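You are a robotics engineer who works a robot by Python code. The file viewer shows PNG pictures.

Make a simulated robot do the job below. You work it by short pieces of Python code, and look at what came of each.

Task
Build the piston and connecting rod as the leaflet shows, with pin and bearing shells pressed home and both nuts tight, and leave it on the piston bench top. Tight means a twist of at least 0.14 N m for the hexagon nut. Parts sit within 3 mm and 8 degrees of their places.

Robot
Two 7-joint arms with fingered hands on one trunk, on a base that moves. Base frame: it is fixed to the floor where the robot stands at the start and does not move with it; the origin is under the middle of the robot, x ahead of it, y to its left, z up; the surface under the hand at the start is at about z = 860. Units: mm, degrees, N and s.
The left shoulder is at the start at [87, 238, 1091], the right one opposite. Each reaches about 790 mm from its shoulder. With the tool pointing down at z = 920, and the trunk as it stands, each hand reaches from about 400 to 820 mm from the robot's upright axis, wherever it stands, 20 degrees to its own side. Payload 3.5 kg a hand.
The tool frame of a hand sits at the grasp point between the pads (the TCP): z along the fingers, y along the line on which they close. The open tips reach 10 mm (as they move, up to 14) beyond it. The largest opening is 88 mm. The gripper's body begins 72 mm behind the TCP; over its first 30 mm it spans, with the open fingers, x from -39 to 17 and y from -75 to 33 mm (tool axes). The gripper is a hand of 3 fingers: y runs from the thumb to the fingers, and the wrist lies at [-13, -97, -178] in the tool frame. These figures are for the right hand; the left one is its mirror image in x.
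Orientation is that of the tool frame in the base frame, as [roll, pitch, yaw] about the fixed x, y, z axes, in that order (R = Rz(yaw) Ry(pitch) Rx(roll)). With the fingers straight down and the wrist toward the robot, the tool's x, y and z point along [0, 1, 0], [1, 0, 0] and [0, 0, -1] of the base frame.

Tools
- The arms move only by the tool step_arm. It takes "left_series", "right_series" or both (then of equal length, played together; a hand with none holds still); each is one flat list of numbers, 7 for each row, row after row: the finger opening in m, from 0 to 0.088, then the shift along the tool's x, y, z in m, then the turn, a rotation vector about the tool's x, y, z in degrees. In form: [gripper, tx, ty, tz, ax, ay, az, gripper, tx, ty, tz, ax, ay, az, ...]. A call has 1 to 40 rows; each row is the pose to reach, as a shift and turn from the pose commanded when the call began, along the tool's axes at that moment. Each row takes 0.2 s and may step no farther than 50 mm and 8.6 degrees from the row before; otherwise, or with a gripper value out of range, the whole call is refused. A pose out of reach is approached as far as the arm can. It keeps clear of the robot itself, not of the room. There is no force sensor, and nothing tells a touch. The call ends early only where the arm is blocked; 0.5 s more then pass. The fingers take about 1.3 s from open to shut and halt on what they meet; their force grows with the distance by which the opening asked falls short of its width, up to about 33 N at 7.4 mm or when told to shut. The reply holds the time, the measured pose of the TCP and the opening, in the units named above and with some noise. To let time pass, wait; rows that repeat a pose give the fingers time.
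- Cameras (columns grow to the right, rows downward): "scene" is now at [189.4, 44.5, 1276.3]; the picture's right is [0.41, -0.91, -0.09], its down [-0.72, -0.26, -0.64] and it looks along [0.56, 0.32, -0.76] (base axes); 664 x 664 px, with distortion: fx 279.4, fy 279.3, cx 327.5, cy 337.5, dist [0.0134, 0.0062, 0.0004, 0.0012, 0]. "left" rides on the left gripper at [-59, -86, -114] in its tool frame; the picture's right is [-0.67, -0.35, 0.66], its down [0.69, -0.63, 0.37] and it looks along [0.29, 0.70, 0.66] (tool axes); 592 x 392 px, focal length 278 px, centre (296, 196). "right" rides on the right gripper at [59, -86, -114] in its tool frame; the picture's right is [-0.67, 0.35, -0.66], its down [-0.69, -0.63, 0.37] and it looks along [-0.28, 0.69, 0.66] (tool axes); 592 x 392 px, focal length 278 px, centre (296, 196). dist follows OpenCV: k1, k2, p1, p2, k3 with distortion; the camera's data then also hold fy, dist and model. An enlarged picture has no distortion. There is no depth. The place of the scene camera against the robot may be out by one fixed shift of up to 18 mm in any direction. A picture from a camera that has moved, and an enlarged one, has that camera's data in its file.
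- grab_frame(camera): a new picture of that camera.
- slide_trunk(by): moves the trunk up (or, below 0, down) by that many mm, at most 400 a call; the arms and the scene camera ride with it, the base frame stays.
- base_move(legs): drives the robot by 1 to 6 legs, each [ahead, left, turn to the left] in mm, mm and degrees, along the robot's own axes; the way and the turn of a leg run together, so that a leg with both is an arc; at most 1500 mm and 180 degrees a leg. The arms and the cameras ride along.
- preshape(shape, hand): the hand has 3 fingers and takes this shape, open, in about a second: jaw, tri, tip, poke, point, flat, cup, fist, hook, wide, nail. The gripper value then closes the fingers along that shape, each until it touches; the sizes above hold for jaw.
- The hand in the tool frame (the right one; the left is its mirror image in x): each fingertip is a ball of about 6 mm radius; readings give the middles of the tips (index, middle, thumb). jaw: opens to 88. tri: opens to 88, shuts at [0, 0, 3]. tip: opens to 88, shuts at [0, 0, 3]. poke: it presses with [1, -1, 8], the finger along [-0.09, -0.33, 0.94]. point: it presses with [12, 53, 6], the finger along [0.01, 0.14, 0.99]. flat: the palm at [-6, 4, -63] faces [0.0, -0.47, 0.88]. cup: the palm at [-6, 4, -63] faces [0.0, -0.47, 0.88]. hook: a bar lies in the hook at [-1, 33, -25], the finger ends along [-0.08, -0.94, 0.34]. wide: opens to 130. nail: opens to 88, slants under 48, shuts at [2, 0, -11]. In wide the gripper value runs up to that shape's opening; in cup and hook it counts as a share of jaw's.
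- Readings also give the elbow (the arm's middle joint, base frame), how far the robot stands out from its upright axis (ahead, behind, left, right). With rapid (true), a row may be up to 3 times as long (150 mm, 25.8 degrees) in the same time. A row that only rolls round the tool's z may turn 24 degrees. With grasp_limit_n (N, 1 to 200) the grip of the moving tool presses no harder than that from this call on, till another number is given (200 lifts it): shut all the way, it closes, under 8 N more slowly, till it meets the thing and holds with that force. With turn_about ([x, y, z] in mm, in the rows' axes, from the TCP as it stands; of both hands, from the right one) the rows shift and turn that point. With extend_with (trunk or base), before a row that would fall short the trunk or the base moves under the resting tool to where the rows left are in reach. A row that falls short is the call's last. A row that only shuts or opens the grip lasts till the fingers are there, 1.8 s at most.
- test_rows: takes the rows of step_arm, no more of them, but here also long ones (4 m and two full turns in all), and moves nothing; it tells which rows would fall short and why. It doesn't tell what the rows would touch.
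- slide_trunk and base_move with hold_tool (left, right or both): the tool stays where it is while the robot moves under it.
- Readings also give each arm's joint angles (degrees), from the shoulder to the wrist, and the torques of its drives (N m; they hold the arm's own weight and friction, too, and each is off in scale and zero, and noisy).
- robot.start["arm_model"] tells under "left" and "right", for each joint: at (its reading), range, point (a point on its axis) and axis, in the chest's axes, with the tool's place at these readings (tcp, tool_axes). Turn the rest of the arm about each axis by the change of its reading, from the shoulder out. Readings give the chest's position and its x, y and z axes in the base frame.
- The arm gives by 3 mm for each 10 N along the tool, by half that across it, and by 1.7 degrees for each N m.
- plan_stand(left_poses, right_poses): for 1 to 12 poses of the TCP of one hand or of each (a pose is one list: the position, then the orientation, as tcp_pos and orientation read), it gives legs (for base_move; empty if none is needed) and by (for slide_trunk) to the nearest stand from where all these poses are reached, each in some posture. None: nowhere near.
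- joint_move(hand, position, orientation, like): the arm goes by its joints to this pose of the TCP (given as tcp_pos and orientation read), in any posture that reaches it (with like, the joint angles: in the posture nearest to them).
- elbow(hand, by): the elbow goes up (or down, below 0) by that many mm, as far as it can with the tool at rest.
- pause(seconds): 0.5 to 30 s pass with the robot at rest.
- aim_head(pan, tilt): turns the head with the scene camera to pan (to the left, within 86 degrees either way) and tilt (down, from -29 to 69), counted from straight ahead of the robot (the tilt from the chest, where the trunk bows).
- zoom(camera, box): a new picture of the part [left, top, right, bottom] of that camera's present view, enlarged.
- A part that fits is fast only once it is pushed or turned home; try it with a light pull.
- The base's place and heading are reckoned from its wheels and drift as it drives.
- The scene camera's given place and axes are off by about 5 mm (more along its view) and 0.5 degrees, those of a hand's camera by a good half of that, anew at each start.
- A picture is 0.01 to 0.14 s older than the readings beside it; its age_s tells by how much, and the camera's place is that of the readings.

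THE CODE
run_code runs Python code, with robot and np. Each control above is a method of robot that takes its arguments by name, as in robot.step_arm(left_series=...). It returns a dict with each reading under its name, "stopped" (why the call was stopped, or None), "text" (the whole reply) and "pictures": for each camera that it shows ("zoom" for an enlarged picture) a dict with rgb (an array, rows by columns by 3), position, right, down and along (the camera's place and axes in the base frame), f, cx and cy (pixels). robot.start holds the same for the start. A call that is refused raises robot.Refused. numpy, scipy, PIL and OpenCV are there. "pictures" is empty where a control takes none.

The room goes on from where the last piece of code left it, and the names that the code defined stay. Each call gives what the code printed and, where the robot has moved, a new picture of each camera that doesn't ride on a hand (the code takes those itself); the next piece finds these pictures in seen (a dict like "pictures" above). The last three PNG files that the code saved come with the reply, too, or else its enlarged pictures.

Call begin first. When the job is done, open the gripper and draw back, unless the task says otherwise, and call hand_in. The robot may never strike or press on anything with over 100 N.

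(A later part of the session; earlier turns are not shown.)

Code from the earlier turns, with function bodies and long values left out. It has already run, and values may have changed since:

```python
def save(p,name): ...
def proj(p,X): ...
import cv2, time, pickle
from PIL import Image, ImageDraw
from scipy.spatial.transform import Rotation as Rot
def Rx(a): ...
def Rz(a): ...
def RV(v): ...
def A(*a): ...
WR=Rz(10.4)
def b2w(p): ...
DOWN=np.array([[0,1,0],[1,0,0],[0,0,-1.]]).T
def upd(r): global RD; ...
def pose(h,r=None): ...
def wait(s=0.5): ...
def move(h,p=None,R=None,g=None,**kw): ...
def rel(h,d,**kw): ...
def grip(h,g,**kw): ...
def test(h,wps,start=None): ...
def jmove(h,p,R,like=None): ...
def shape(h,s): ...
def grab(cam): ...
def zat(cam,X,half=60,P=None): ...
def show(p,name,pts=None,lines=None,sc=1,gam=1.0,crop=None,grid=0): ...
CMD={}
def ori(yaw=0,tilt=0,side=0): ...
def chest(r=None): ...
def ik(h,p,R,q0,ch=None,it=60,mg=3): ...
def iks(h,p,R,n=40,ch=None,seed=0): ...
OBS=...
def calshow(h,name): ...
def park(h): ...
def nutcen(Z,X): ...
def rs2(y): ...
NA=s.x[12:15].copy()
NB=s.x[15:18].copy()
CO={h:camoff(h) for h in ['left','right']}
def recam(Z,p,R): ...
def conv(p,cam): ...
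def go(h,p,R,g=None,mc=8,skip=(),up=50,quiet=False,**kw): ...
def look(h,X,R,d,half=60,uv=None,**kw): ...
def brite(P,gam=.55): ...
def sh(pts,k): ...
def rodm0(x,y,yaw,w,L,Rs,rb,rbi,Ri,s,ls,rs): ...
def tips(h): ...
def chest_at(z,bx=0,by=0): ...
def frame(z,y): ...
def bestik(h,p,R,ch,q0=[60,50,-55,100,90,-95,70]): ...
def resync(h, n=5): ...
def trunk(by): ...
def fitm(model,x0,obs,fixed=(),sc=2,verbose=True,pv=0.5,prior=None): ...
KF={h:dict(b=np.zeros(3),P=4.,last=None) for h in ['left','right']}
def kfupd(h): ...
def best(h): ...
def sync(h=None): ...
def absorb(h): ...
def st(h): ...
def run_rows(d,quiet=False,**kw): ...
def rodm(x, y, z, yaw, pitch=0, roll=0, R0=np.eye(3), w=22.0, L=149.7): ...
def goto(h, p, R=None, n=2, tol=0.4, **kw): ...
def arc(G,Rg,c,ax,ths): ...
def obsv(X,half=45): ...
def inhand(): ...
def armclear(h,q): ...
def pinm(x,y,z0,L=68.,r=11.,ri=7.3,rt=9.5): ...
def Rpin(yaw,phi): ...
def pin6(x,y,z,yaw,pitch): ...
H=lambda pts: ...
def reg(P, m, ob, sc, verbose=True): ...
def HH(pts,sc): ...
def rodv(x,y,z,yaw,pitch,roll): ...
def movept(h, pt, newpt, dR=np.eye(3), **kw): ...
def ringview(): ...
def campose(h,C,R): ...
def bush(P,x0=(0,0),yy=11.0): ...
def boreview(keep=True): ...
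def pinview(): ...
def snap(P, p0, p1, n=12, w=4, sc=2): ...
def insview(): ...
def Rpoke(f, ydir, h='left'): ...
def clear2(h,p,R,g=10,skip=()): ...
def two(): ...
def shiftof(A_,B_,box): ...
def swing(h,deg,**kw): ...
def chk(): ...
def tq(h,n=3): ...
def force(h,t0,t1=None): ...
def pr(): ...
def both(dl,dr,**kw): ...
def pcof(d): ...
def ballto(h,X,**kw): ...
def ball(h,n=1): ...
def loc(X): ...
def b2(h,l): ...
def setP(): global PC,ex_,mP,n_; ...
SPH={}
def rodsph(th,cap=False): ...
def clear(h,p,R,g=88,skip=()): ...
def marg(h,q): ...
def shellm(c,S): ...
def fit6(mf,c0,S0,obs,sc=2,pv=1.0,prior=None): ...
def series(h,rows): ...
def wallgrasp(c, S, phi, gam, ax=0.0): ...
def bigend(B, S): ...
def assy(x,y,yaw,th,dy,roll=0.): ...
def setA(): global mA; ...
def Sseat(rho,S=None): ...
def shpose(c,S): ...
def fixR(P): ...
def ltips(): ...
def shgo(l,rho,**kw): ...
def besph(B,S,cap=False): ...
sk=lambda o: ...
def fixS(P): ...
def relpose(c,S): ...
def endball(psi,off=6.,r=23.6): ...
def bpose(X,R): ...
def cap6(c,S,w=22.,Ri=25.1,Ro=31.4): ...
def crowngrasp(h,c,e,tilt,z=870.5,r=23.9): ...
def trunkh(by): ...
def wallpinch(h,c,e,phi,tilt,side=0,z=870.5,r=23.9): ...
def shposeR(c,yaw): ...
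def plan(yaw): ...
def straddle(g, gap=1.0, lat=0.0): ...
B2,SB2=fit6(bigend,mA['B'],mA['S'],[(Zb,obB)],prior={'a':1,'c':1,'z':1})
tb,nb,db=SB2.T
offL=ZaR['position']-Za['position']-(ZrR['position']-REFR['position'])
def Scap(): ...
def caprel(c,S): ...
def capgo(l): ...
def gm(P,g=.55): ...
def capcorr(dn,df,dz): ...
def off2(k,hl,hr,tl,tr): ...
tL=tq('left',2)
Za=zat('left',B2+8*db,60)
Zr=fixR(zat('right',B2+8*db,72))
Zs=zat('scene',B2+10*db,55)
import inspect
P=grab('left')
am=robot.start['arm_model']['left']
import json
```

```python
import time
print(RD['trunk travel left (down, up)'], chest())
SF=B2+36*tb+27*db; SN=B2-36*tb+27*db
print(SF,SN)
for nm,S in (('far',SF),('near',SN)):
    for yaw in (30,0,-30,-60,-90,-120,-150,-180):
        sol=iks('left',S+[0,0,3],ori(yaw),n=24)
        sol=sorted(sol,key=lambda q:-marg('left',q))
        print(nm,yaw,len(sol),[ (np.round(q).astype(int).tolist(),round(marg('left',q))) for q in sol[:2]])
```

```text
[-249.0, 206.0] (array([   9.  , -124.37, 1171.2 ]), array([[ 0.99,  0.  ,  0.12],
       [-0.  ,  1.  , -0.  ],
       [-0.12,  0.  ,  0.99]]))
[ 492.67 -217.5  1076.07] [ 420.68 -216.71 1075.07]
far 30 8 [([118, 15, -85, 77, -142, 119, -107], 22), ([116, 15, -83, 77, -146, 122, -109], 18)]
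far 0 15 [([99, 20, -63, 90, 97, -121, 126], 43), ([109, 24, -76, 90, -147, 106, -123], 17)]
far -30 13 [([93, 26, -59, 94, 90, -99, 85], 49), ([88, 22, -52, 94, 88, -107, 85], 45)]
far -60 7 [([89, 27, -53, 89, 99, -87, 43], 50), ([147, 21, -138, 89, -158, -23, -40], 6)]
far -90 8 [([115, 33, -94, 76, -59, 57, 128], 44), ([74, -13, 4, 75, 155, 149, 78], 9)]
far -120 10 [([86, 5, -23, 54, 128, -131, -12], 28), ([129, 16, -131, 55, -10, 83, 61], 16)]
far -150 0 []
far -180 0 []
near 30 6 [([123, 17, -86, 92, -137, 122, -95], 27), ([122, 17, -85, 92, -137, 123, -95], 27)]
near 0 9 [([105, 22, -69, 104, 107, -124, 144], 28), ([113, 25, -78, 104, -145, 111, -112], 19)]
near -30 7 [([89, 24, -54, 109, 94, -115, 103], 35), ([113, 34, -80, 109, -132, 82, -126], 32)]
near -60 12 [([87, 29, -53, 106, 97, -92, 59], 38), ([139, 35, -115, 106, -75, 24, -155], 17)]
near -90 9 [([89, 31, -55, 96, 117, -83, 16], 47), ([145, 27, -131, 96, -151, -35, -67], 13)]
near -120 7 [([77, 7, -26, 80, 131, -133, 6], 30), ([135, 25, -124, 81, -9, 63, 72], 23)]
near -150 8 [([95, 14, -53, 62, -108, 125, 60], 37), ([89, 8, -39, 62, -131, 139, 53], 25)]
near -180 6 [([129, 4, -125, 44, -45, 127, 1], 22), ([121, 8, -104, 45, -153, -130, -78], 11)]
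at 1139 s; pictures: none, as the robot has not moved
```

```python
print(test('left',[(CMD['left'][0]+[0,110,10],None,None)]))
rel('left',[0,110,10])
tgt=A(500,-20,1010)
sol=iks('left',tgt,ori(-30),n=40)
for q in sol: print(np.round(q).astype(int).tolist(),round(marg('left',q)))
```

```text
every row is in reach
left fingertips at the last pose, as now bent (base frame): [[437.0, 249.0, 1099.0], [451.0, 251.0, 1099.0], [442.0, 249.0, 1068.0]]
left p [ 456.91  -60.85 1083.9 ] z [-0.02 -1.    0.02] y [-0.    0.02  1.  ] open 17.2 err [ 0.08 -2.06  1.64] filt [-0.02 -2.01  1.54] [0.41 0.16 0.21] q [46, 49, -51, 91, 1, 73, 35]
[50, 29, -19, 114, 86, -124, 64] 30
[62, 50, -40, 115, 86, -97, 67] 29
[62, 50, -41, 115, 86, -97, 67] 29
[87, 63, -74, 116, 85, -68, 69] 28
[106, 64, -98, 116, -125, 52, -136] 28
[47, 18, -10, 114, 84, -137, 63] 27
[136, 51, -138, 115, -119, 20, -107] 9
[70, 56, -51, 115, -144, 86, -163] 9
[47, 16, -9, 114, 158, 139, 136] 6
[48, -12, 11, 114, 112, 158, 90] 6
[67, 54, -47, 115, -147, 90, -166] 6
[67, 54, -47, 115, -147, 90, -166] 6
[49, -18, 16, 114, 62, -157, 40] 5
[66, 53, -46, 115, -148, 91, -167] 5
[50, -20, 18, 114, 59, -157, 37] 3
[50, -20, 18, 114, 104, 156, 82] 3
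[140, 47, -144, 115, -126, 14, -93] 3
[65, 52, -44, 115, -149, 93, -169] 3
[140, 47, -144, 115, -125, 14, -94] 3
[140, 47, -144, 115, -125, 14, -94] 3
at 1140 s; pictures: scene
```

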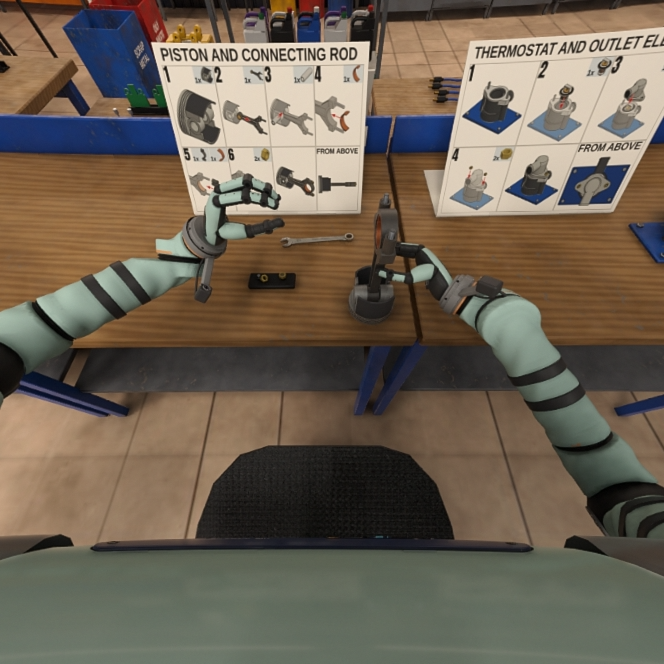

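```python
rel('left',[10,130,10])
tgt=A(480,80,1070)
q,ok=ik('left',tgt,ori(-45),A(75,50,-55,110,90,-90,50)); print(q,ok)
r=jmove('left',tgt,ori(-45),like=[float(x) for x in q]); st('left')
```

```text
left p [ 466.16   69.37 1093.74] z [-0.02 -1.    0.02] y [-0.    0.02  1.  ] open 17.2 err [-0.94 -1.74  1.34] filt [-0.77 -1.79  1.38] [0.41 0.16 0.11] q [42, 61, -46, 84, -5, 93, 37]
[ 63.93  75.61 -39.   114.56 112.02 -79.13  31.23] True
Traceback (most recent call last):
  File "code199", line 4, in <module>
    r=jmove('left',tgt,ori(-45),like=[float(x) for x in q]); st('left')
Refused: [482.5036487676061, 85.54379846976391, 1 is not a number from -5000 to 5000
at 1142 s; pictures: scene
```

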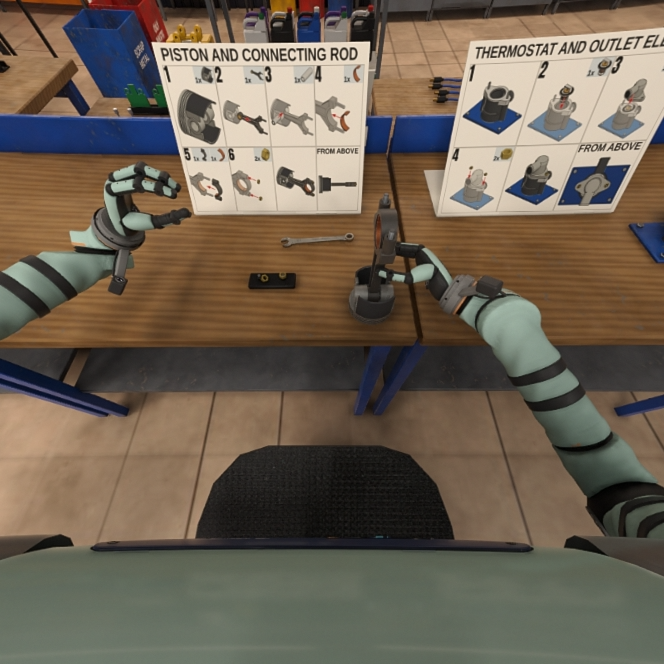

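```python
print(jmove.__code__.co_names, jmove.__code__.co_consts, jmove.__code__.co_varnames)
import dis
dis.dis(jmove)
print(type(robot), robot.joint_move)
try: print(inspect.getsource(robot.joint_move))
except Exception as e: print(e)
```

```text
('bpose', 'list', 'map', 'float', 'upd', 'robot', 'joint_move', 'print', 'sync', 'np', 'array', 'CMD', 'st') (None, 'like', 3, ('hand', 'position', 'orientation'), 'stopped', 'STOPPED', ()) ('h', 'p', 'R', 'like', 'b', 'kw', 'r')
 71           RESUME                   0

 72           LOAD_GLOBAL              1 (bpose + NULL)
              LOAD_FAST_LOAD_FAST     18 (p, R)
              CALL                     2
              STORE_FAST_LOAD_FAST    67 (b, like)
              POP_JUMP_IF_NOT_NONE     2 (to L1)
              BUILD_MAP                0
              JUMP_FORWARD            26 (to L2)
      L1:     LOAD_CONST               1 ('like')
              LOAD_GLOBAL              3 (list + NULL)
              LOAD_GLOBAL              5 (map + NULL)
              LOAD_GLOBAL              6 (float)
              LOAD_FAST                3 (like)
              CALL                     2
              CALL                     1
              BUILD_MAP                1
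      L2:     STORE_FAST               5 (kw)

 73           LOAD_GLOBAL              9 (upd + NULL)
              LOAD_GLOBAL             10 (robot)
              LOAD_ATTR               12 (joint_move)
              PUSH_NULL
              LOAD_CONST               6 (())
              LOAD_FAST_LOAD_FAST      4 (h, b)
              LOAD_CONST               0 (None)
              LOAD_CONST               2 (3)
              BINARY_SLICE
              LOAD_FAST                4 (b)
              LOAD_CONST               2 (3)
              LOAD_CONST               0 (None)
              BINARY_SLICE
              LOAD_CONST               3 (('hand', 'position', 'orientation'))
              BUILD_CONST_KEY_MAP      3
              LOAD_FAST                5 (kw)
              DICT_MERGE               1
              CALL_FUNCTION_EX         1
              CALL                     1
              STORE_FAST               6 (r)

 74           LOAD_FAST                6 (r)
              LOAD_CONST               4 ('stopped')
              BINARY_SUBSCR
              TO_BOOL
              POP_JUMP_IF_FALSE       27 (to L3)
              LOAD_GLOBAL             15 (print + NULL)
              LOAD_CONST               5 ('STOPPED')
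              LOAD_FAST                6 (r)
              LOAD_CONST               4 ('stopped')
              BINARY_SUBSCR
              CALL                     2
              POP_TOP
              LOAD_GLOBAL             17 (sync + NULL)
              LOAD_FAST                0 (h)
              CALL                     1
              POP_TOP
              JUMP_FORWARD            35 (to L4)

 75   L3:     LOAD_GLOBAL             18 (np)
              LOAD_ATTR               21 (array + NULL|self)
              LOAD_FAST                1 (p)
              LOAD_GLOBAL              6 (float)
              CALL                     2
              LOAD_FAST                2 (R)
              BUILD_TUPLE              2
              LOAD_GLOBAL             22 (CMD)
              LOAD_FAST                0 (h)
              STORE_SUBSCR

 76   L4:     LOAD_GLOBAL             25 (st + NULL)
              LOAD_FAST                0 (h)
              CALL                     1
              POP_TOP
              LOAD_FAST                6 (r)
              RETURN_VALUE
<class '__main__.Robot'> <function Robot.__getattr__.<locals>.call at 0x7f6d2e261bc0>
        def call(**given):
at 1142 s; pictures: none, as the robot has not moved
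```

```python
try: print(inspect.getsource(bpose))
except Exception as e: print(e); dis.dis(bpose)
print(bpose(tgt,ori(-45)))
print(RD['robot x, y, heading'], RD['left_tcp_pos'], RD['left_orientation'], pose('left'))
```

```text
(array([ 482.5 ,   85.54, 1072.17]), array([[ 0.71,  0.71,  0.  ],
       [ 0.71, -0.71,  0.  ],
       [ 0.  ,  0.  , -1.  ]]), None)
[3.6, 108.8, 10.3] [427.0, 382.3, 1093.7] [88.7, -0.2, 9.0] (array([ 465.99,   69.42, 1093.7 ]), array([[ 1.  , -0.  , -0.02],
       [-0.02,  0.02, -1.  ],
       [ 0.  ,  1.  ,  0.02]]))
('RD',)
at 1142 s; pictures: none, as the robot has not moved
```

```python
_o=b2w(np.zeros(3))
def w2base(p,R):
    return [float(x) for x in WR@(np.array(p,float)-_o)], [float(x) for x in Rot.from_matrix(WR@R).as_euler('xyz',degrees=True)]
print(w2base(*pose('left')), RD['left_tcp_pos'], RD['left_orientation'])
a,b_=w2base(*pose('left'))
assert np.allclose(a,RD['left_tcp_pos'],atol=.2) and np.allclose(b_,RD['left_orientation'],atol=.3)
def jmove(h,p,R,like=None):
    a,o=w2base(p,R); kw={} if like is None else {'like':[float(x) for x in like]}
    r=upd(robot.joint_move(hand=h,position=a,orientation=o,**kw))
    if r['stopped']: print('STOPPED',r['stopped']); sync(h)
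    else: CMD[h]=(np.array(p,float),R)
    st(h); return r
r=jmove('left',tgt,ori(-45),like=q)
for s in ('tri','tip','nail'):
    shape('left',s)
    for g in (30,20,13,7):
        grip('left',g); wait(.8); print(s,g,RD['left_opening'],tips('left').tolist())
```

```text
([426.99999999999994, 382.29999999999995, 1093.7], [88.7, -0.2000000000000003, 9.0]) [427.0, 382.3, 1093.7] [88.7, -0.2, 9.0]
left p [ 479.63   78.77 1070.34] z [ 0. -0. -1.] y [ 0.7  -0.71  0.  ] open 17.5 err [-0.28 -1.1   0.1 ] filt [-0.37 -1.23  0.34] [-0.07 -0.07 -0.3 ] q [66, 77, -40, 115, 113, -78, 31]
left p [ 479.91   78.79 1070.18] z [ 0. -0. -1.] y [ 0.7  -0.71  0.  ] open 28.1 err [ 0.22 -1.19  0.  ] filt [-0.09 -1.21  0.18] [-0.07 -0.07 -0.3 ] q [66, 77, -40, 115, 113, -78, 31]
tri 30 31.0 [[-7.0, 20.7, 3.3], [6.9, 21.6, 4.3], [-0.3, -21.2, 2.0]]
left p [ 479.91   78.79 1070.18] z [ 0. -0. -1.] y [ 0.7  -0.71  0.  ] open 19.7 err [ 0.22 -1.19  0.  ] filt [-0.09 -1.21  0.18] [-0.07 -0.07 -0.3 ] q [66, 77, -40, 115, 113, -78, 31]
tri 20 21.0 [[-6.8, 15.9, 3.0], [7.3, 16.7, 2.7], [-0.3, -16.7, 2.9]]
left p [ 479.91   78.79 1070.18] z [ 0. -0. -1.] y [ 0.7  -0.71  0.  ] open 12.0 err [ 0.22 -1.19  0.  ] filt [-0.09 -1.21  0.18] [-0.07 -0.07 -0.3 ] q [66, 77, -40, 115, 113, -78, 31]
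tri 13 11.8 [[-9.2, 13.1, 2.8], [7.0, 11.5, 3.3], [-0.3, -13.1, 3.3]]
left p [ 479.91   78.79 1070.18] z [ 0. -0. -1.] y [ 0.7  -0.71  0.  ] open 6.1 err [ 0.22 -1.19  0.  ] filt [-0.09 -1.21  0.18] [-0.07 -0.07 -0.3 ] q [66, 77, -40, 115, 113, -78, 31]
tri 7 6.5 [[-7.1, 9.2, 4.0], [7.4, 10.5, 3.9], [0.4, -10.2, 2.0]]
left p [ 479.91   78.79 1070.18] z [ 0. -0. -1.] y [ 0.7  -0.71  0.  ] open 30.5 err [ 0.22 -1.19  0.  ] filt [-0.09 -1.21  0.18] [-0.07 -0.07 -0.3 ] q [66, 77, -40, 115, 113, -78, 31]
tip 30 31.4 [[0.1, 20.5, 2.4], [7.5, -3.0, -39.3], [0.1, -22.1, 2.0]]
left p [ 479.91   78.79 1070.18] z [ 0. -0. -1.] y [ 0.7  -0.71  0.  ] open 19.1 err [ 0.22 -1.19  0.  ] filt [-0.09 -1.21  0.18] [-0.07 -0.07 -0.3 ] q [66, 77, -40, 115, 113, -78, 31]
tip 20 18.8 [[-0.6, 15.4, 4.0], [7.4, -2.6, -39.9], [-0.2, -15.8, 1.9]]
left p [ 479.91   78.79 1070.18] z [ 0. -0. -1.] y [ 0.7  -0.71  0.  ] open 10.6 err [ 0.14 -1.08  0.  ] filt [-0.09 -1.21  0.18] [-0.07 -0.07 -0.3 ] q [66, 77, -40, 115, 113, -78, 31]
tip 13 13.2 [[-0.7, 12.1, 3.2], [7.4, -2.6, -39.9], [0.1, -13.0, 2.2]]
left p [ 479.91   78.79 1070.18] z [ 0. -0. -1.] y [ 0.7  -0.71  0.  ] open 5.6 err [ 0.22 -1.19  0.  ] filt [-0.09 -1.21  0.18] [-0.07 -0.07 -0.3 ] q [66, 77, -40, 115, 113, -78, 31]
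tip 7 5.7 [[-0.3, 9.2, 2.6], [7.4, -2.6, -39.9], [0.5, -10.0, 2.3]]
left p [ 479.91   78.79 1070.18] z [ 0. -0. -1.] y [ 0.7  -0.71  0.  ] open 29.9 err [ 0.23 -1.1   0.  ] filt [-0.09 -1.21  0.18] [-0.07 -0.07 -0.3 ] q [66, 77, -40, 115, 113, -78, 31]
nail 30 30.0 [[-1.5, 21.4, -9.7], [6.7, -3.0, -39.3], [-1.7, -21.7, -12.7]]
left p [ 479.91   78.79 1070.18] z [ 0. -0. -1.] y [ 0.7  -0.71  0.  ] open 19.6 err [ 0.23 -1.1   0.  ] filt [-0.09 -1.21  0.18] [-0.07 -0.07 -0.3 ] q [66, 77, -40, 115, 113, -78, 31]
nail 20 20.2 [[-2.4, 16.3, -10.1], [7.6, -3.1, -40.2], [-0.5, -16.4, -10.9]]
left p [ 479.91   78.79 1070.18] z [ 0. -0. -1.] y [ 0.7  -0.71  0.  ] open 12.2 err [ 0.23 -1.1   0.  ] filt [-0.09 -1.21  0.18] [-0.07 -0.07 -0.3 ] q [66, 77, -40, 115, 113, -78, 31]
nail 13 13.1 [[-2.1, 12.8, -11.0], [7.6, -3.1, -40.2], [-1.7, -13.1, -10.8]]
left p [ 480.27   79.06 1069.88] z [ 0. -0. -1.] y [ 0.7  -0.71  0.  ] open 5.5 err [ 0.85 -0.5  -0.6 ] filt [ 0.27 -0.94 -0.12] [-0.07 -0.07 -0.3 ] q [66, 77, -40, 115, 113, -78, 31]
nail 7 7.2 [[-3.2, 10.2, -10.0], [7.6, -3.1, -40.2], [-1.8, -9.9, -12.1]]
at 1175 s; pictures: scene
```

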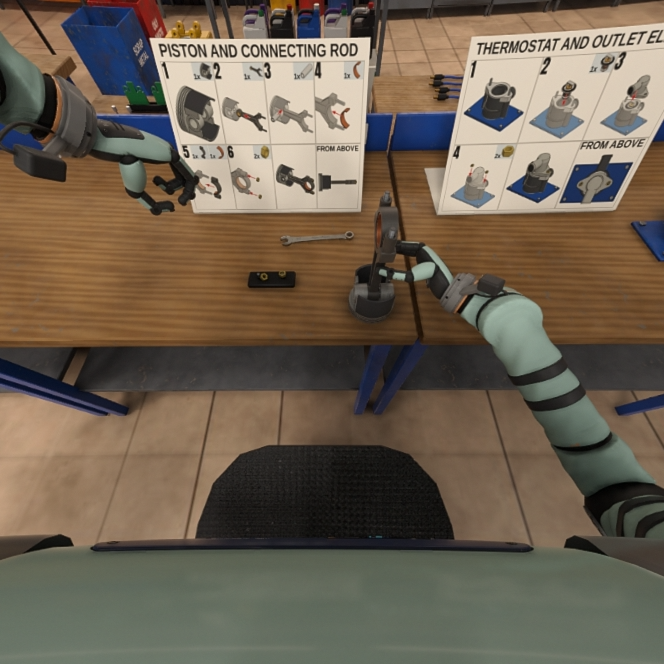

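```python
shape('left','tri'); grip('left',30)
NA0=A(522,-35.5,883.5); NB0=A(518,4,879.3)
Xn=(NA0+NB0)/2
go('left',NA0+[0,20,45],ori(-30),30); wait(.6)
Z1=zat('left',Xn,70); save(Z1,'a.png'); P1=grab('left'); save(P1,'b.png')
print(proj(Z1,[NA0,NB0]), Z1['rgb'].shape)
```

```text
left p [ 480.27   79.06 1069.88] z [ 0. -0. -1.] y [ 0.7  -0.71  0.  ] open 30.8 err [ 0.75 -0.48 -0.6 ] filt [ 0.27 -0.94 -0.12] [-0.07 -0.07 -0.3 ] q [66, 77, -40, 115, 113, -78, 31]
left p [523.08 -16.19 928.55] z [-0.  0. -1.] y [ 0.87 -0.5  -0.  ] open 30.2 err [ 1.29 -0.63  0.1 ] filt [ 1.08 -0.69  0.05] [ 0.05  0.09 -0.  ] q [62, 52, -54, 108, 74, -77, 60]
[[317.72 112.46]
 [275.74 283.32]] (392, 592, 3)
at 1180 s; pictures: scene, a.png, b.png
```

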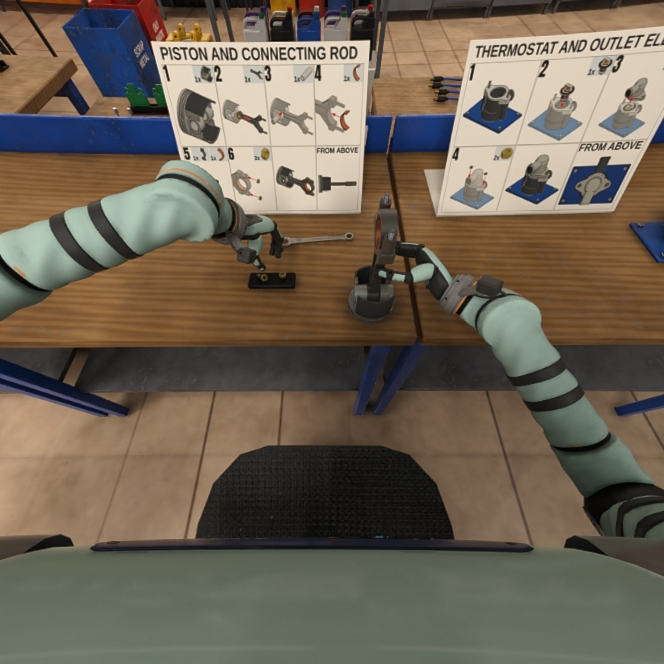

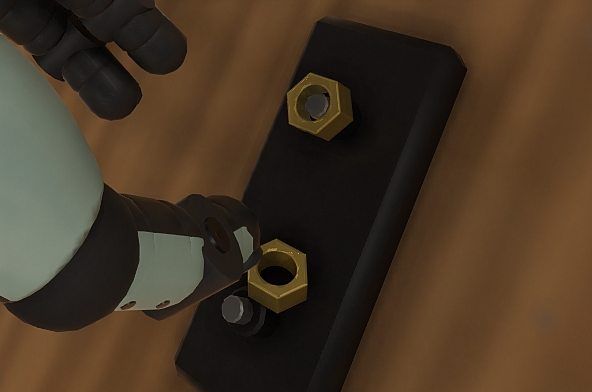

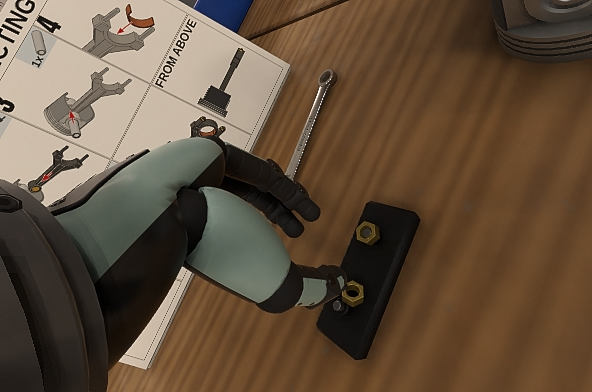

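```python
ZA1=zat('left',NA0,49); ZB1=zat('left',NB0,49)
go('left',NA0+[0,15,45],ori(-100),30); wait(.6)
ZA2=zat('left',NA0,49); ZB2=zat('left',NB0,49); P2=grab('left')
def side(Zs,name,gam=1.0):
    im=np.concatenate([np.asarray(Z['rgb']).astype(float) for Z in Zs],1); im=255*(im/255)**gam
    Image.fromarray(im.astype(np.uint8)).save(name)
side([ZA1,ZA2],'a.png',.7); side([ZB1,ZB2],'b.png',.7); save(P2,'c.png')
print([ (Z['rgb'].shape,Z['f']) for Z in (ZA1,ZA2,ZB1,ZB2)])
```

```text
left p [522.61 -20.1  929.  ] z [-0. -0. -1.] y [-0.18 -0.98  0.  ] open 30.2 err [0.5  0.65 0.6 ] filt [0.61 0.4  0.5 ] [-0.2   0.04 -0.2 ] q [66, 43, -50, 79, 129, -91, -33]
[((392, 592, 3), 1112.5), ((392, 592, 3), 1112.5), ((392, 592, 3), 1112.5), ((392, 592, 3), 1112.5)]
at 1184 s; pictures: scene, a.png, b.png, c.png
```

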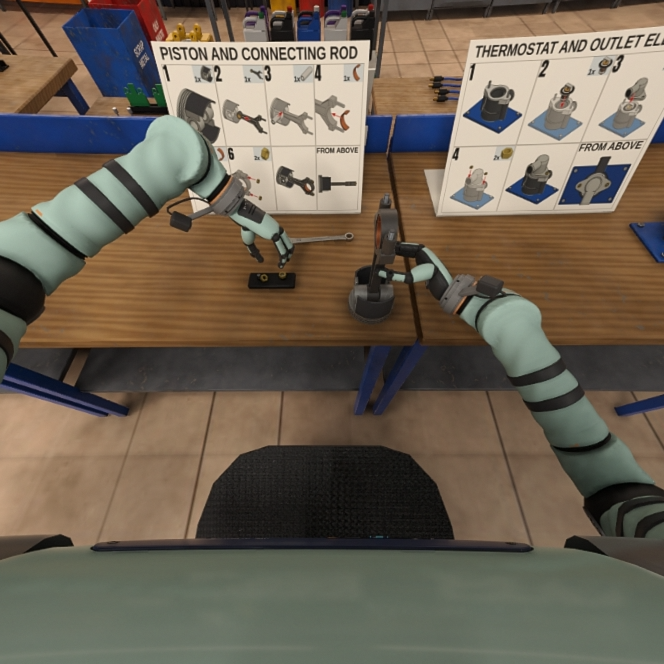

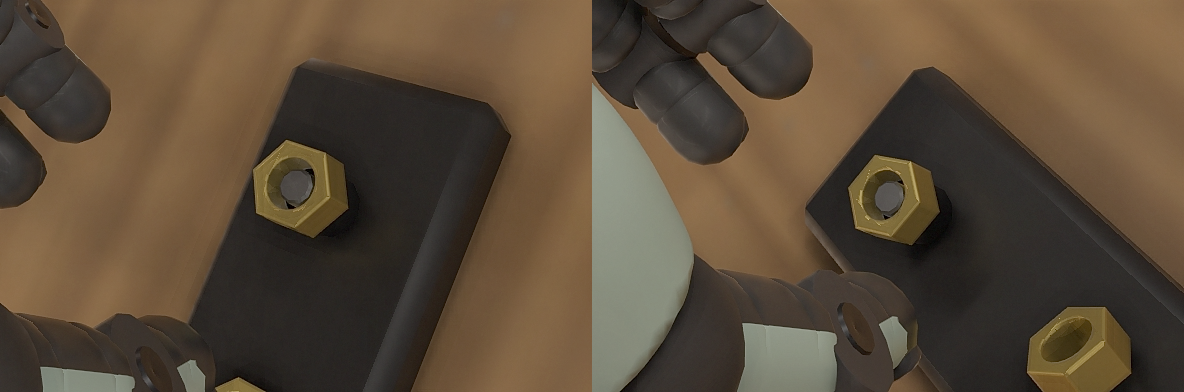

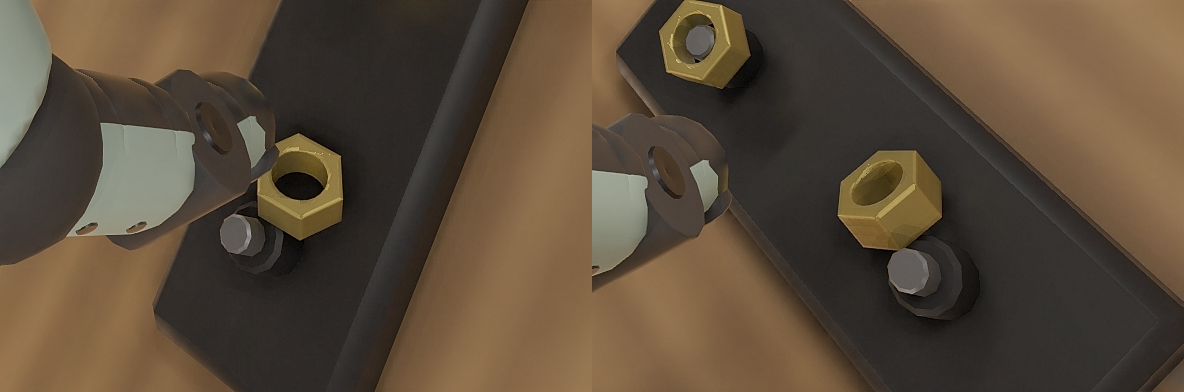

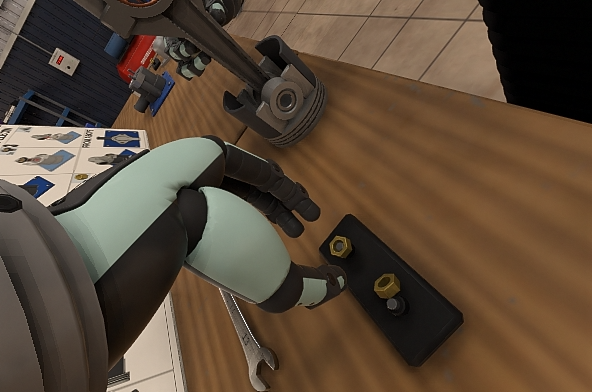

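```python
from scipy.optimize import least_squares
def hexpts(c,S,af=13,h=6.8):
    a=np.radians(np.arange(6)*60+30); r=af/np.sqrt(3)   # flats face +-x of S
    ring=np.stack([r*np.cos(a),r*np.sin(a),0*a],1)
    return c+np.concatenate([ring+[0,0,h/2],ring-[0,0,h/2]])@S.T
def ymask(Z):
    im=cv2.GaussianBlur(np.asarray(Z['rgb']).astype(float),(0,0),.8)
    return (im[...,1]/(im[...,0]+1)>.72)&(im[...,2]/(im[...,1]+1)<.55)&(im[...,1]>25)
def yhull(Z,X,rad=11):
    m=ymask(Z).astype(np.uint8); u=proj(Z,X)[0]; s=Z['f']/np.linalg.norm(X-Z['position'])
    yy,xx=np.indices(m.shape); m[np.hypot(xx-u[0],yy-u[1])>rad*s]=0
    m=cv2.morphologyEx(m,cv2.MORPH_OPEN,np.ones((3,3)))
    n,lab,stt,cen=cv2.connectedComponentsWithStats(m); i=1+np.argmax(stt[1:,4])
    return np.argwhere(lab==i)[:,::-1].astype(float)
ANG=np.radians(np.arange(0,360,7.5)); DIRS=np.stack([np.cos(ANG),np.sin(ANG)])
def fitnut(Zs,c0,S0,af=13,h=6.8,level=False,shift=True,ws=None):
    sup=[(yhull(Z,c0)@DIRS).max(0)+.3 for Z in Zs]
    def res(x):
        S=RV(x[3:6])@S0; o=[]
        for k,(Z,s) in enumerate(zip(Zs,sup)):
            d=x[6+2*k:8+2*k]
            o+=list(((proj(Z,hexpts(x[:3],S,af,h))+d)@DIRS).max(0)-s)+list(d*(.3 if shift else 30))
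        if level: o+=list(S[:2,2]*300)
        return np.array(o)
    r=least_squares(res,np.r_[c0,0,0,0,np.zeros(2*len(Zs))],loss='soft_l1',x_scale=1.)
    return r.x[:3],RV(r.x[3:6])@S0,r.cost,r.x[6:]
def drawnut(Z,c,S,d=(0,0),af=13,h=6.8,half=70,sc=3,gam=.7):
    u=proj(Z,hexpts(c,S,af,h))+d; m=u.mean(0).astype(int)
    im=(255*(np.asarray(Z['rgb']).astype(float)/255)**gam).astype(np.uint8)
    im=cv2.copyMakeBorder(im,half,half,half,half,0)[m[1]:m[1]+2*half,m[0]:m[0]+2*half]
    im=np.ascontiguousarray(cv2.resize(im,None,fx=sc,fy=sc,interpolation=cv2.INTER_CUBIC))
    v=((u-m+half+.5)*sc).astype(int)
    for i in range(6):
        for a,b in ((i,(i+1)%6),(i,i+6),(6+i,6+(i+1)%6)): cv2.line(im,tuple(v[a]),tuple(v[b]),(255,0,0) if b<6 else (0,200,255),1)
    return im
for h_ in (6,6.5,7,7.5):
  for af in (12.6,13):
    rs=min((fitnut([ZA1,ZA2],NA0,Rz(a),af,h_,level=True) for a in (0,20,40)),key=lambda r:r[2]); print(h_,af,rs[0],np.degrees(np.arctan2(rs[1][1,0],rs[1][0,0]))%60,round(rs[2],1),rs[3])
rA=min((fitnut([ZA1,ZA2],NA0,Rz(a),level=True) for a in (0,20,40)),key=lambda r:r[2])
rB=min((fitnut([ZB1,ZB2],NB0,Rx(35)@Rz(a)) for a in (0,20,40)),key=lambda r:r[2]); print(rB)
Image.fromarray(np.concatenate([np.concatenate([drawnut(Z,r[0],r[1],r[3][2*k:2*k+2]) for k,Z in enumerate(Zs)],1) for r,Zs in ((rA,[ZA1,ZA2]),(rB,[ZB1,ZB2]))],0)).save('a.png')
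```

```text
6 12.6 [536.77 -56.11 875.52] 30.965772727354555 219.7 [ -2.5  105.67  82.22  -2.85]
6 13 [540.22 -60.97 873.32] 31.05969775624595 218.2 [ -2.77 129.96  99.08  -3.44]
6.5 12.6 [538.69 -58.75 874.04] 30.64707485949892 241.3 [ -3.12 118.59  90.78  -3.65]
6.5 13 [542.31 -63.96 872.13] 30.869608231615487 239.0 [ -2.61 144.72 109.46  -3.39]
7 12.6 [540.42 -61.16 872.54] 30.86757007659572 262.8 [ -4.14 129.73  97.87  -4.5 ]
7 13 [544.24 -66.62 870.63] 30.948283903494353 259.9 [ -3.27 156.78 117.36  -4.12]
7.5 12.6 [538.44 -57.82 862.49] 26.289295923496297 284.2 [-32.08  92.68  52.58 -19.76]
7.5 13 [543.79 -64.26 862.48] 26.24506193474359 282.1 [-21.11 129.72  85.55 -19.43]
(array([520.83,  -0.65, 869.09]), array([[ 0.89,  0.33, -0.32],
       [-0.46,  0.67, -0.59],
       [ 0.02,  0.67,  0.74]]), np.float64(193.1864765795695), array([-27.66,  14.19,   2.55,  -2.1 ]))
at 1184 s; pictures: a.png
```

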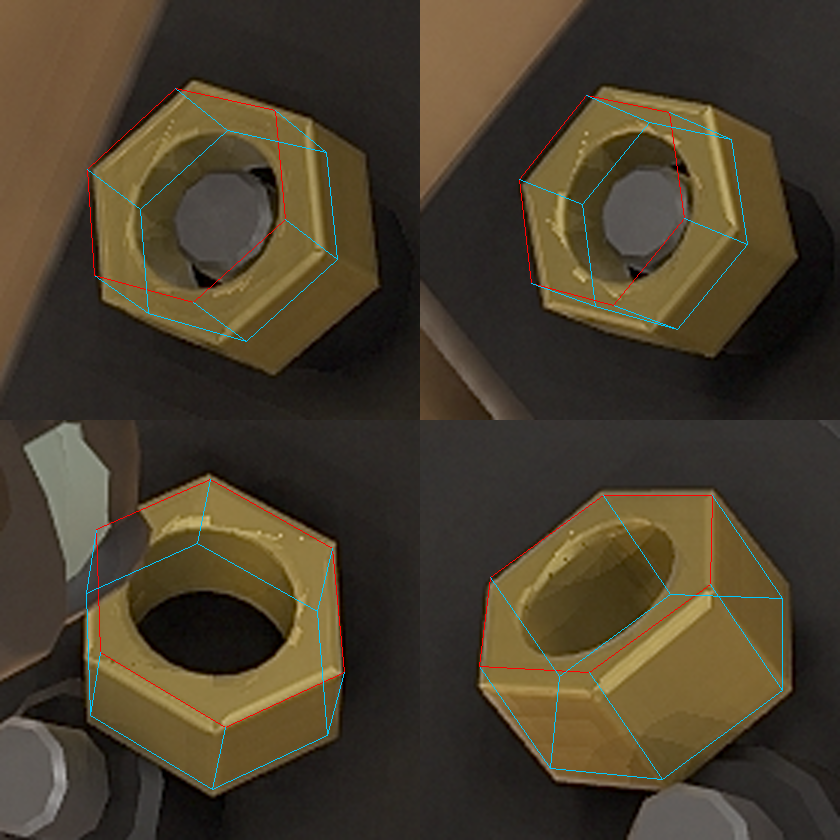

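```python
def uncrop(Z,r,k,pts,half=70,sc=3):
    m=(proj(Z,hexpts(r[0],r[1]))+r[3][2*k:2*k+2]).mean(0).astype(int)
    return np.array(pts,float)/sc-.5-half+m
oA=[(uncrop(ZA1,rA,0,[(194,79),(312,118),(322,252),(220,345),(103,298),(88,170)]),uncrop(ZA1,rA,0,[(366,153),(380,288),(275,376)])),
    (uncrop(ZA2,rA,1,[(183,86),(290,103),(316,230),(232,330),(127,305),(100,178)]),uncrop(ZA2,rA,1,[(350,132),(378,257),(293,358)]))]
oB=[(uncrop(ZB1,rB,0,[(210,53),(335,122),(343,252),(220,310),(88,235)]),uncrop(ZB1,rB,0,[(338,318),(214,376),(87,300)])),
    (uncrop(ZB2,rB,1,[(182,69),(294,69),(293,175),(177,274),(59,266),(69,157)]),uncrop(ZB2,rB,1,[(370,165),(371,272),(255,370),(135,360)]))]
def fitnut2(Zs,obs,c0,S0,free=True,af=13,h=6.8,level=False):
    def res(x):
        S=RV(x[3:6])@S0; o=[]; a,hh=(x[6],x[7]) if free else (af,h)
        for k,(Z,(t,b)) in enumerate(zip(Zs,obs)):
            d=x[8+2*k:10+2*k]; u=proj(Z,hexpts(x[:3],S,a,hh))+d
            for P_,uu in ((t,u[:6]),(b,u[6:])):
                for p_ in P_: o+=list(uu[np.argmin(np.linalg.norm(uu-p_,axis=1))]-p_)
            o+=list(d*.15)
        if level: o+=list(S[:2,2]*300)
        o+=[(x[6]-af)*.01,(x[7]-h)*.01]
        return np.array(o)
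    r=least_squares(res,np.r_[c0,0,0,0,af,h,np.zeros(2*len(Zs))])
    return r.x[:3],RV(r.x[3:6])@S0,r.cost,r.x[8:],r.x[6:8]
fA=min((fitnut2([ZA1,ZA2],oA,NA0,Rz(a)) for a in (0,20,40)),key=lambda r:r[2]); print(fA, np.degrees(np.arctan2(fA[1][1,0],fA[1][0,0]))%60)
fB=min((fitnut2([ZB1,ZB2],oB,NB0,rB[1]@Rz(a)) for a in (0,20,40)),key=lambda r:r[2]); print(fB)
Image.fromarray(np.concatenate([np.concatenate([drawnut(Z,r[0],r[1],r[3][2*k:2*k+2],*r[4]) for k,Z in enumerate(Zs)],1) for r,Zs in ((fA,[ZA1,ZA2]),(fB,[ZB1,ZB2]))],0)).save('a.png')
```

```text
(array([523.14, -37.3 , 880.66]), array([[ 0.87, -0.49, -0.  ],
       [ 0.49,  0.87,  0.  ],
       [ 0.  , -0.  ,  1.  ]]), np.float64(6.656699951913538), array([-4.92, -1.9 ,  4.28, -1.56]), array([13.22,  6.56])) 29.66830718354391
(array([519.51,   2.44, 875.7 ]), array([[ 0.9 ,  0.36, -0.25],
       [-0.44,  0.7 , -0.56],
       [-0.03,  0.62,  0.79]]), np.float64(7.6682761227788125), array([-6.21, -2.  ,  3.17, -2.95]), array([13.12,  6.59]))
at 1184 s; pictures: a.png
```

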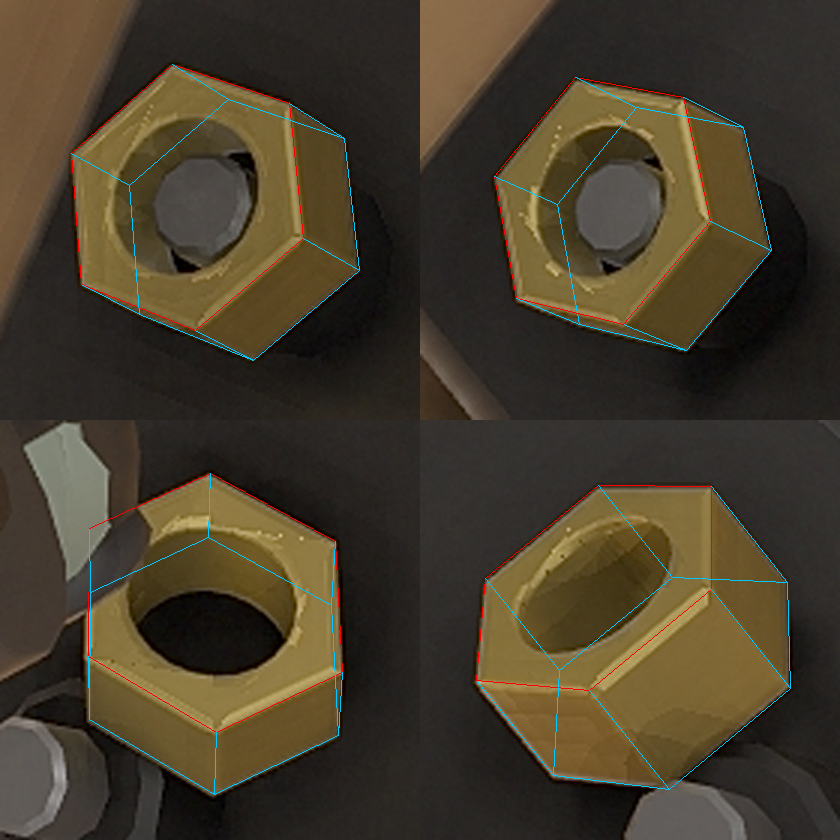

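```python
fA=fitnut2([ZA1,ZA2],oA,fA[0],fA[1],free=False,af=13,h=6.5,level=True); print(fA[0],fA[2],fA[3])
fB=fitnut2([ZB1,ZB2],oB,fB[0],fB[1],free=False,af=13,h=6.5); print(fB[0],fB[1],fB[2],fB[3])
NA=fA[0].copy(); NB=fB[0].copy(); SNB=fB[1].copy()
print(offL, CO['left'])
goto('left',NA+[0,0,3.5+14],ori(-30),g=24,skip=('holder',))
def tipsW(h):
    p,R=best(h); return p+tips(h)@R.T
def drawtips(Z,h,name=None,extra=(),sc=2,gam=.7,r=6):
    im=(255*(np.asarray(Z['rgb']).astype(float)/255)**gam).astype(np.uint8)
    im=np.ascontiguousarray(cv2.resize(im,None,fx=sc,fy=sc,interpolation=cv2.INTER_CUBIC))
    p,R=pose(h)
    for T in p+tips(h)@R.T:
        u=(proj(Z,T)[0]+.5)*sc; s=Z['f']/((T-Z['position'])@Z['along'])*sc
        cv2.circle(im,tuple(u.astype(int)),int(r*s),(0,255,0),1)
    for X in extra:
        for u in (proj(Z,X)+.5)*sc: cv2.circle(im,tuple(u.astype(int)),2,(255,0,0),-1)
    if name: Image.fromarray(im).save(name)
    return im
Z=zat('left',NA+[0,0,7],49); drawtips(Z,'left','a.png',[hexpts(NA,fA[1],13,6.5)]);
```

```text
[521.94 -36.2  883.05] 7.725946740662524 [-1.41 -6.32  3.96  3.23]
[518.95   2.88 877.21] [[ 0.9   0.36 -0.25]
 [-0.44  0.7  -0.56]
 [-0.03  0.62  0.79]] 8.077902692787639 [-3.07 -4.96  3.14 -0.75]
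[-1.24 -2.27 -1.15] (array([ -53.56,  -82.76, -113.56]), array([[-0.67,  0.69,  0.28],
       [-0.36, -0.62,  0.7 ],
       [ 0.65,  0.37,  0.66]]))
left p [521.65 -36.15 900.43] z [-0. -0. -1.] y [ 0.87 -0.5   0.  ] open 25.6 err [ 0.6  -0.37  0.45] filt [ 0.91 -0.42  0.58] [-0.22  0.01  0.2 ] q [60, 48, -57, 106, 68, -75, 62]
at 1188 s; pictures: scene, a.png
```

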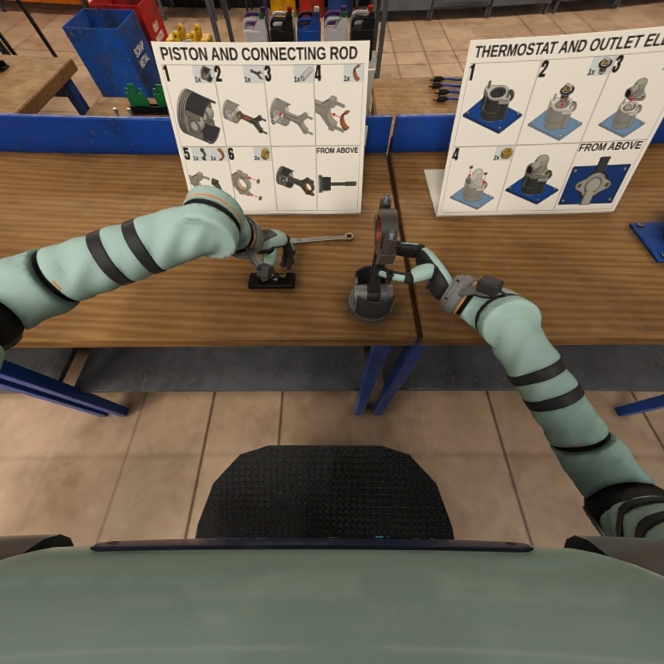

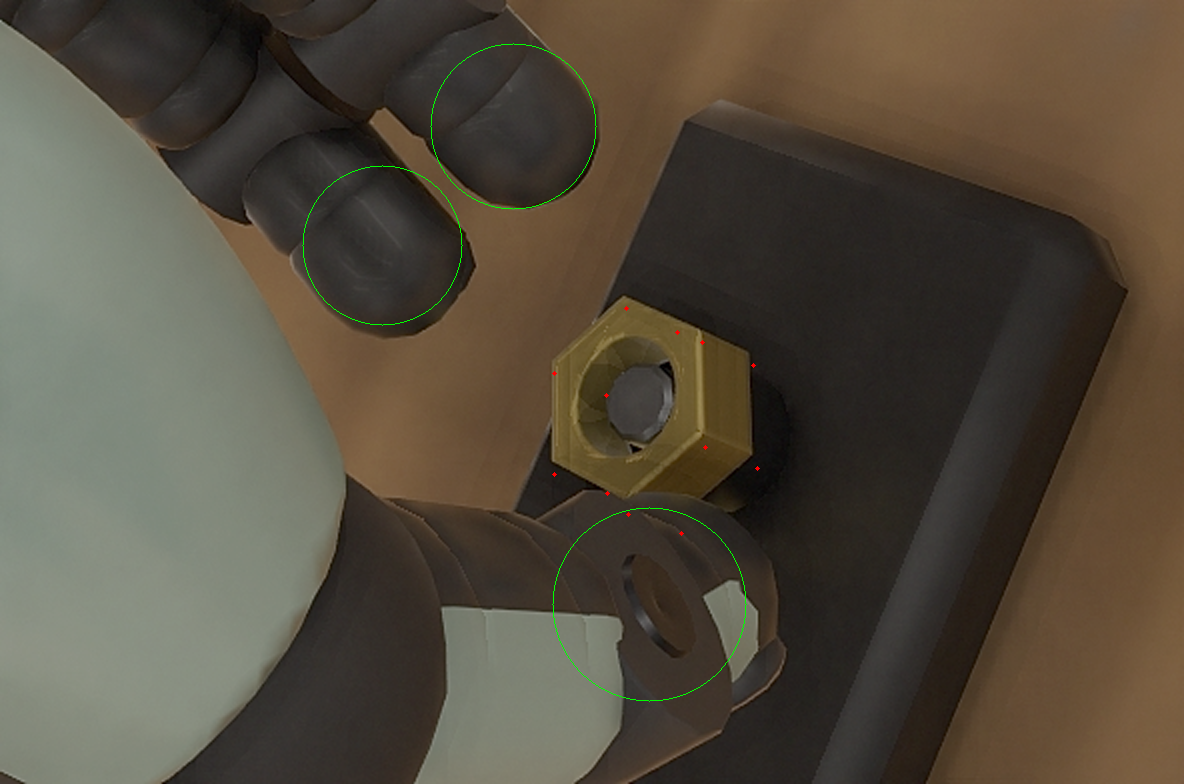

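```python
NA=NA+A(.1,-.6,.2)
move('left',NA+[0,0,3.6]-KF['left']['b'],ori(-30),vmm=5); wait(.6); st('left')
Z=zat('left',NA,49); drawtips(Z,'left','a.png',[hexpts(NA,fA[1],13,6.5)])
grip('left',0,grasp_limit_n=7); wait(1); print(RD['left_opening'],tips('left'))
Z=zat('left',NA,49); drawtips(Z,'left','b.png',[hexpts(NA,fA[1],13,6.5)]);
```

```text
left p [521.82 -36.45 886.19] z [-0. -0. -1.] y [ 0.87 -0.5   0.  ] open 25.6 err [ 0.35  0.45 -1.07] filt [ 0.69 -0.08 -0.08] [-0.17  0.1   0.2 ] q [59, 47, -57, 105, 66, -74, 61]
left p [521.82 -36.45 886.19] z [-0. -0. -1.] y [ 0.87 -0.5   0.  ] open 25.6 err [ 0.31  0.25 -0.87] filt [ 0.69 -0.08 -0.08] [-0.22  0.01  0.2 ] q [59, 47, -57, 105, 66, -74, 61]
left p [521.78 -36.39 885.92] z [-0. -0. -1.] y [ 0.87 -0.5   0.  ] open 8.8 err [ 0.59  0.1  -0.87] filt [ 0.65 -0.02 -0.35] [-0.22  0.01  0.2 ] q [59, 47, -57, 105, 66, -74, 61]
7.1 [[ -8.    7.8   3.5]
 [  8.6   6.8   2.4]
 [ -0.8 -11.    2.3]]
at 1192 s; pictures: scene, a.png, b.png
```

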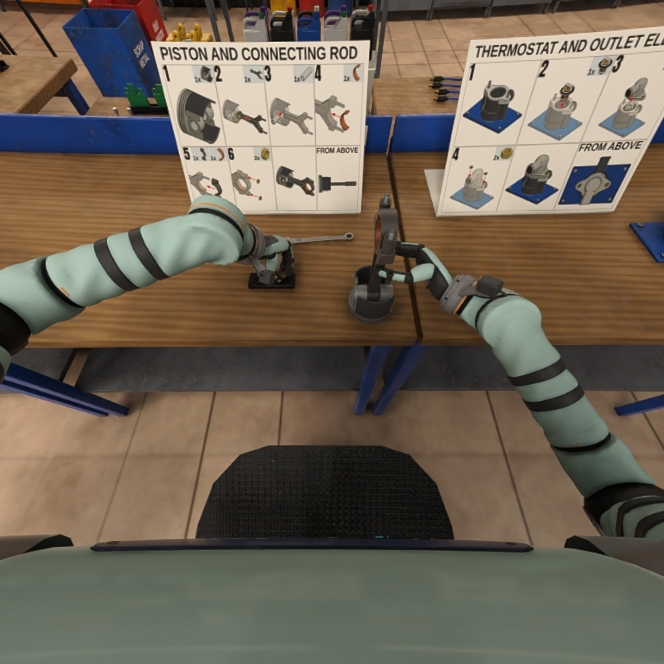

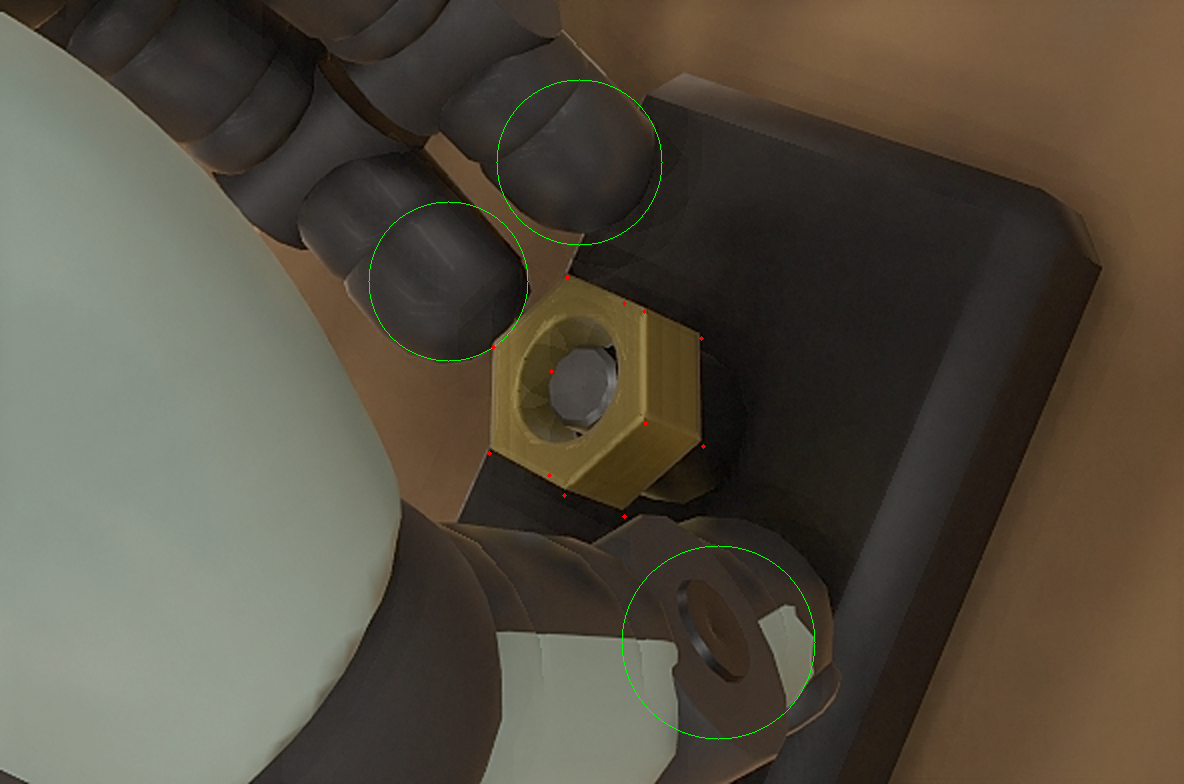

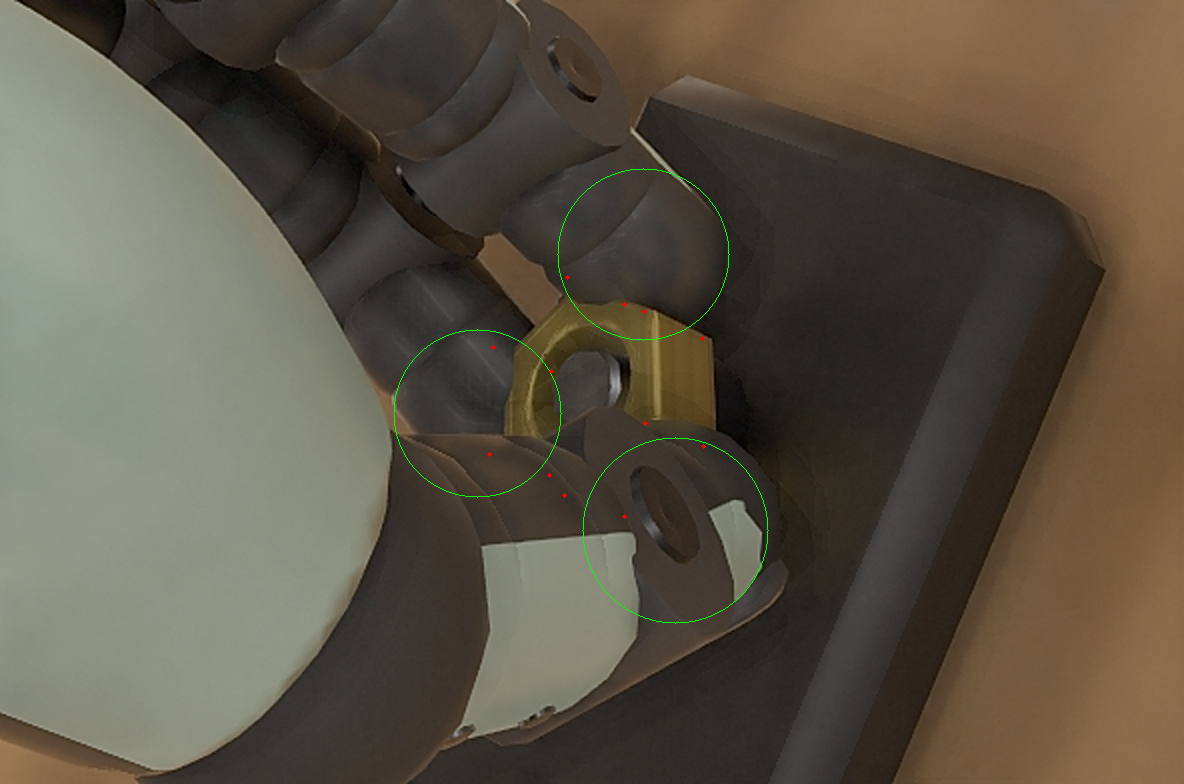

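```python
rel('left',[0,0,12],vmm=4,quiet=True); rel('left',[0,0,40],vmm=10); wait(.6); print(RD['left_opening'],tips('left'))
p,R=pose('left'); Z=zat('left',p+R@[0,0,3],49); drawtips(Z,'left','a.png',[hexpts(p+R@[0,-.7,3],fA[1],13,6.5)]);
```

```text
left p [521.25 -35.83 937.86] z [-0. -0. -1.] y [ 0.87 -0.5   0.  ] open 7.1 err [ 0.23  0.88 -0.27] filt [ 0.11  0.54 -0.41] [-0.22  0.01  0.2 ] q [64, 50, -55, 108, 74, -79, 63]
7.1 [[ -8.    7.8   3.5]
 [  8.6   6.8   2.4]
 [ -0.8 -11.    2.3]]
at 1195 s; pictures: scene, a.png
```

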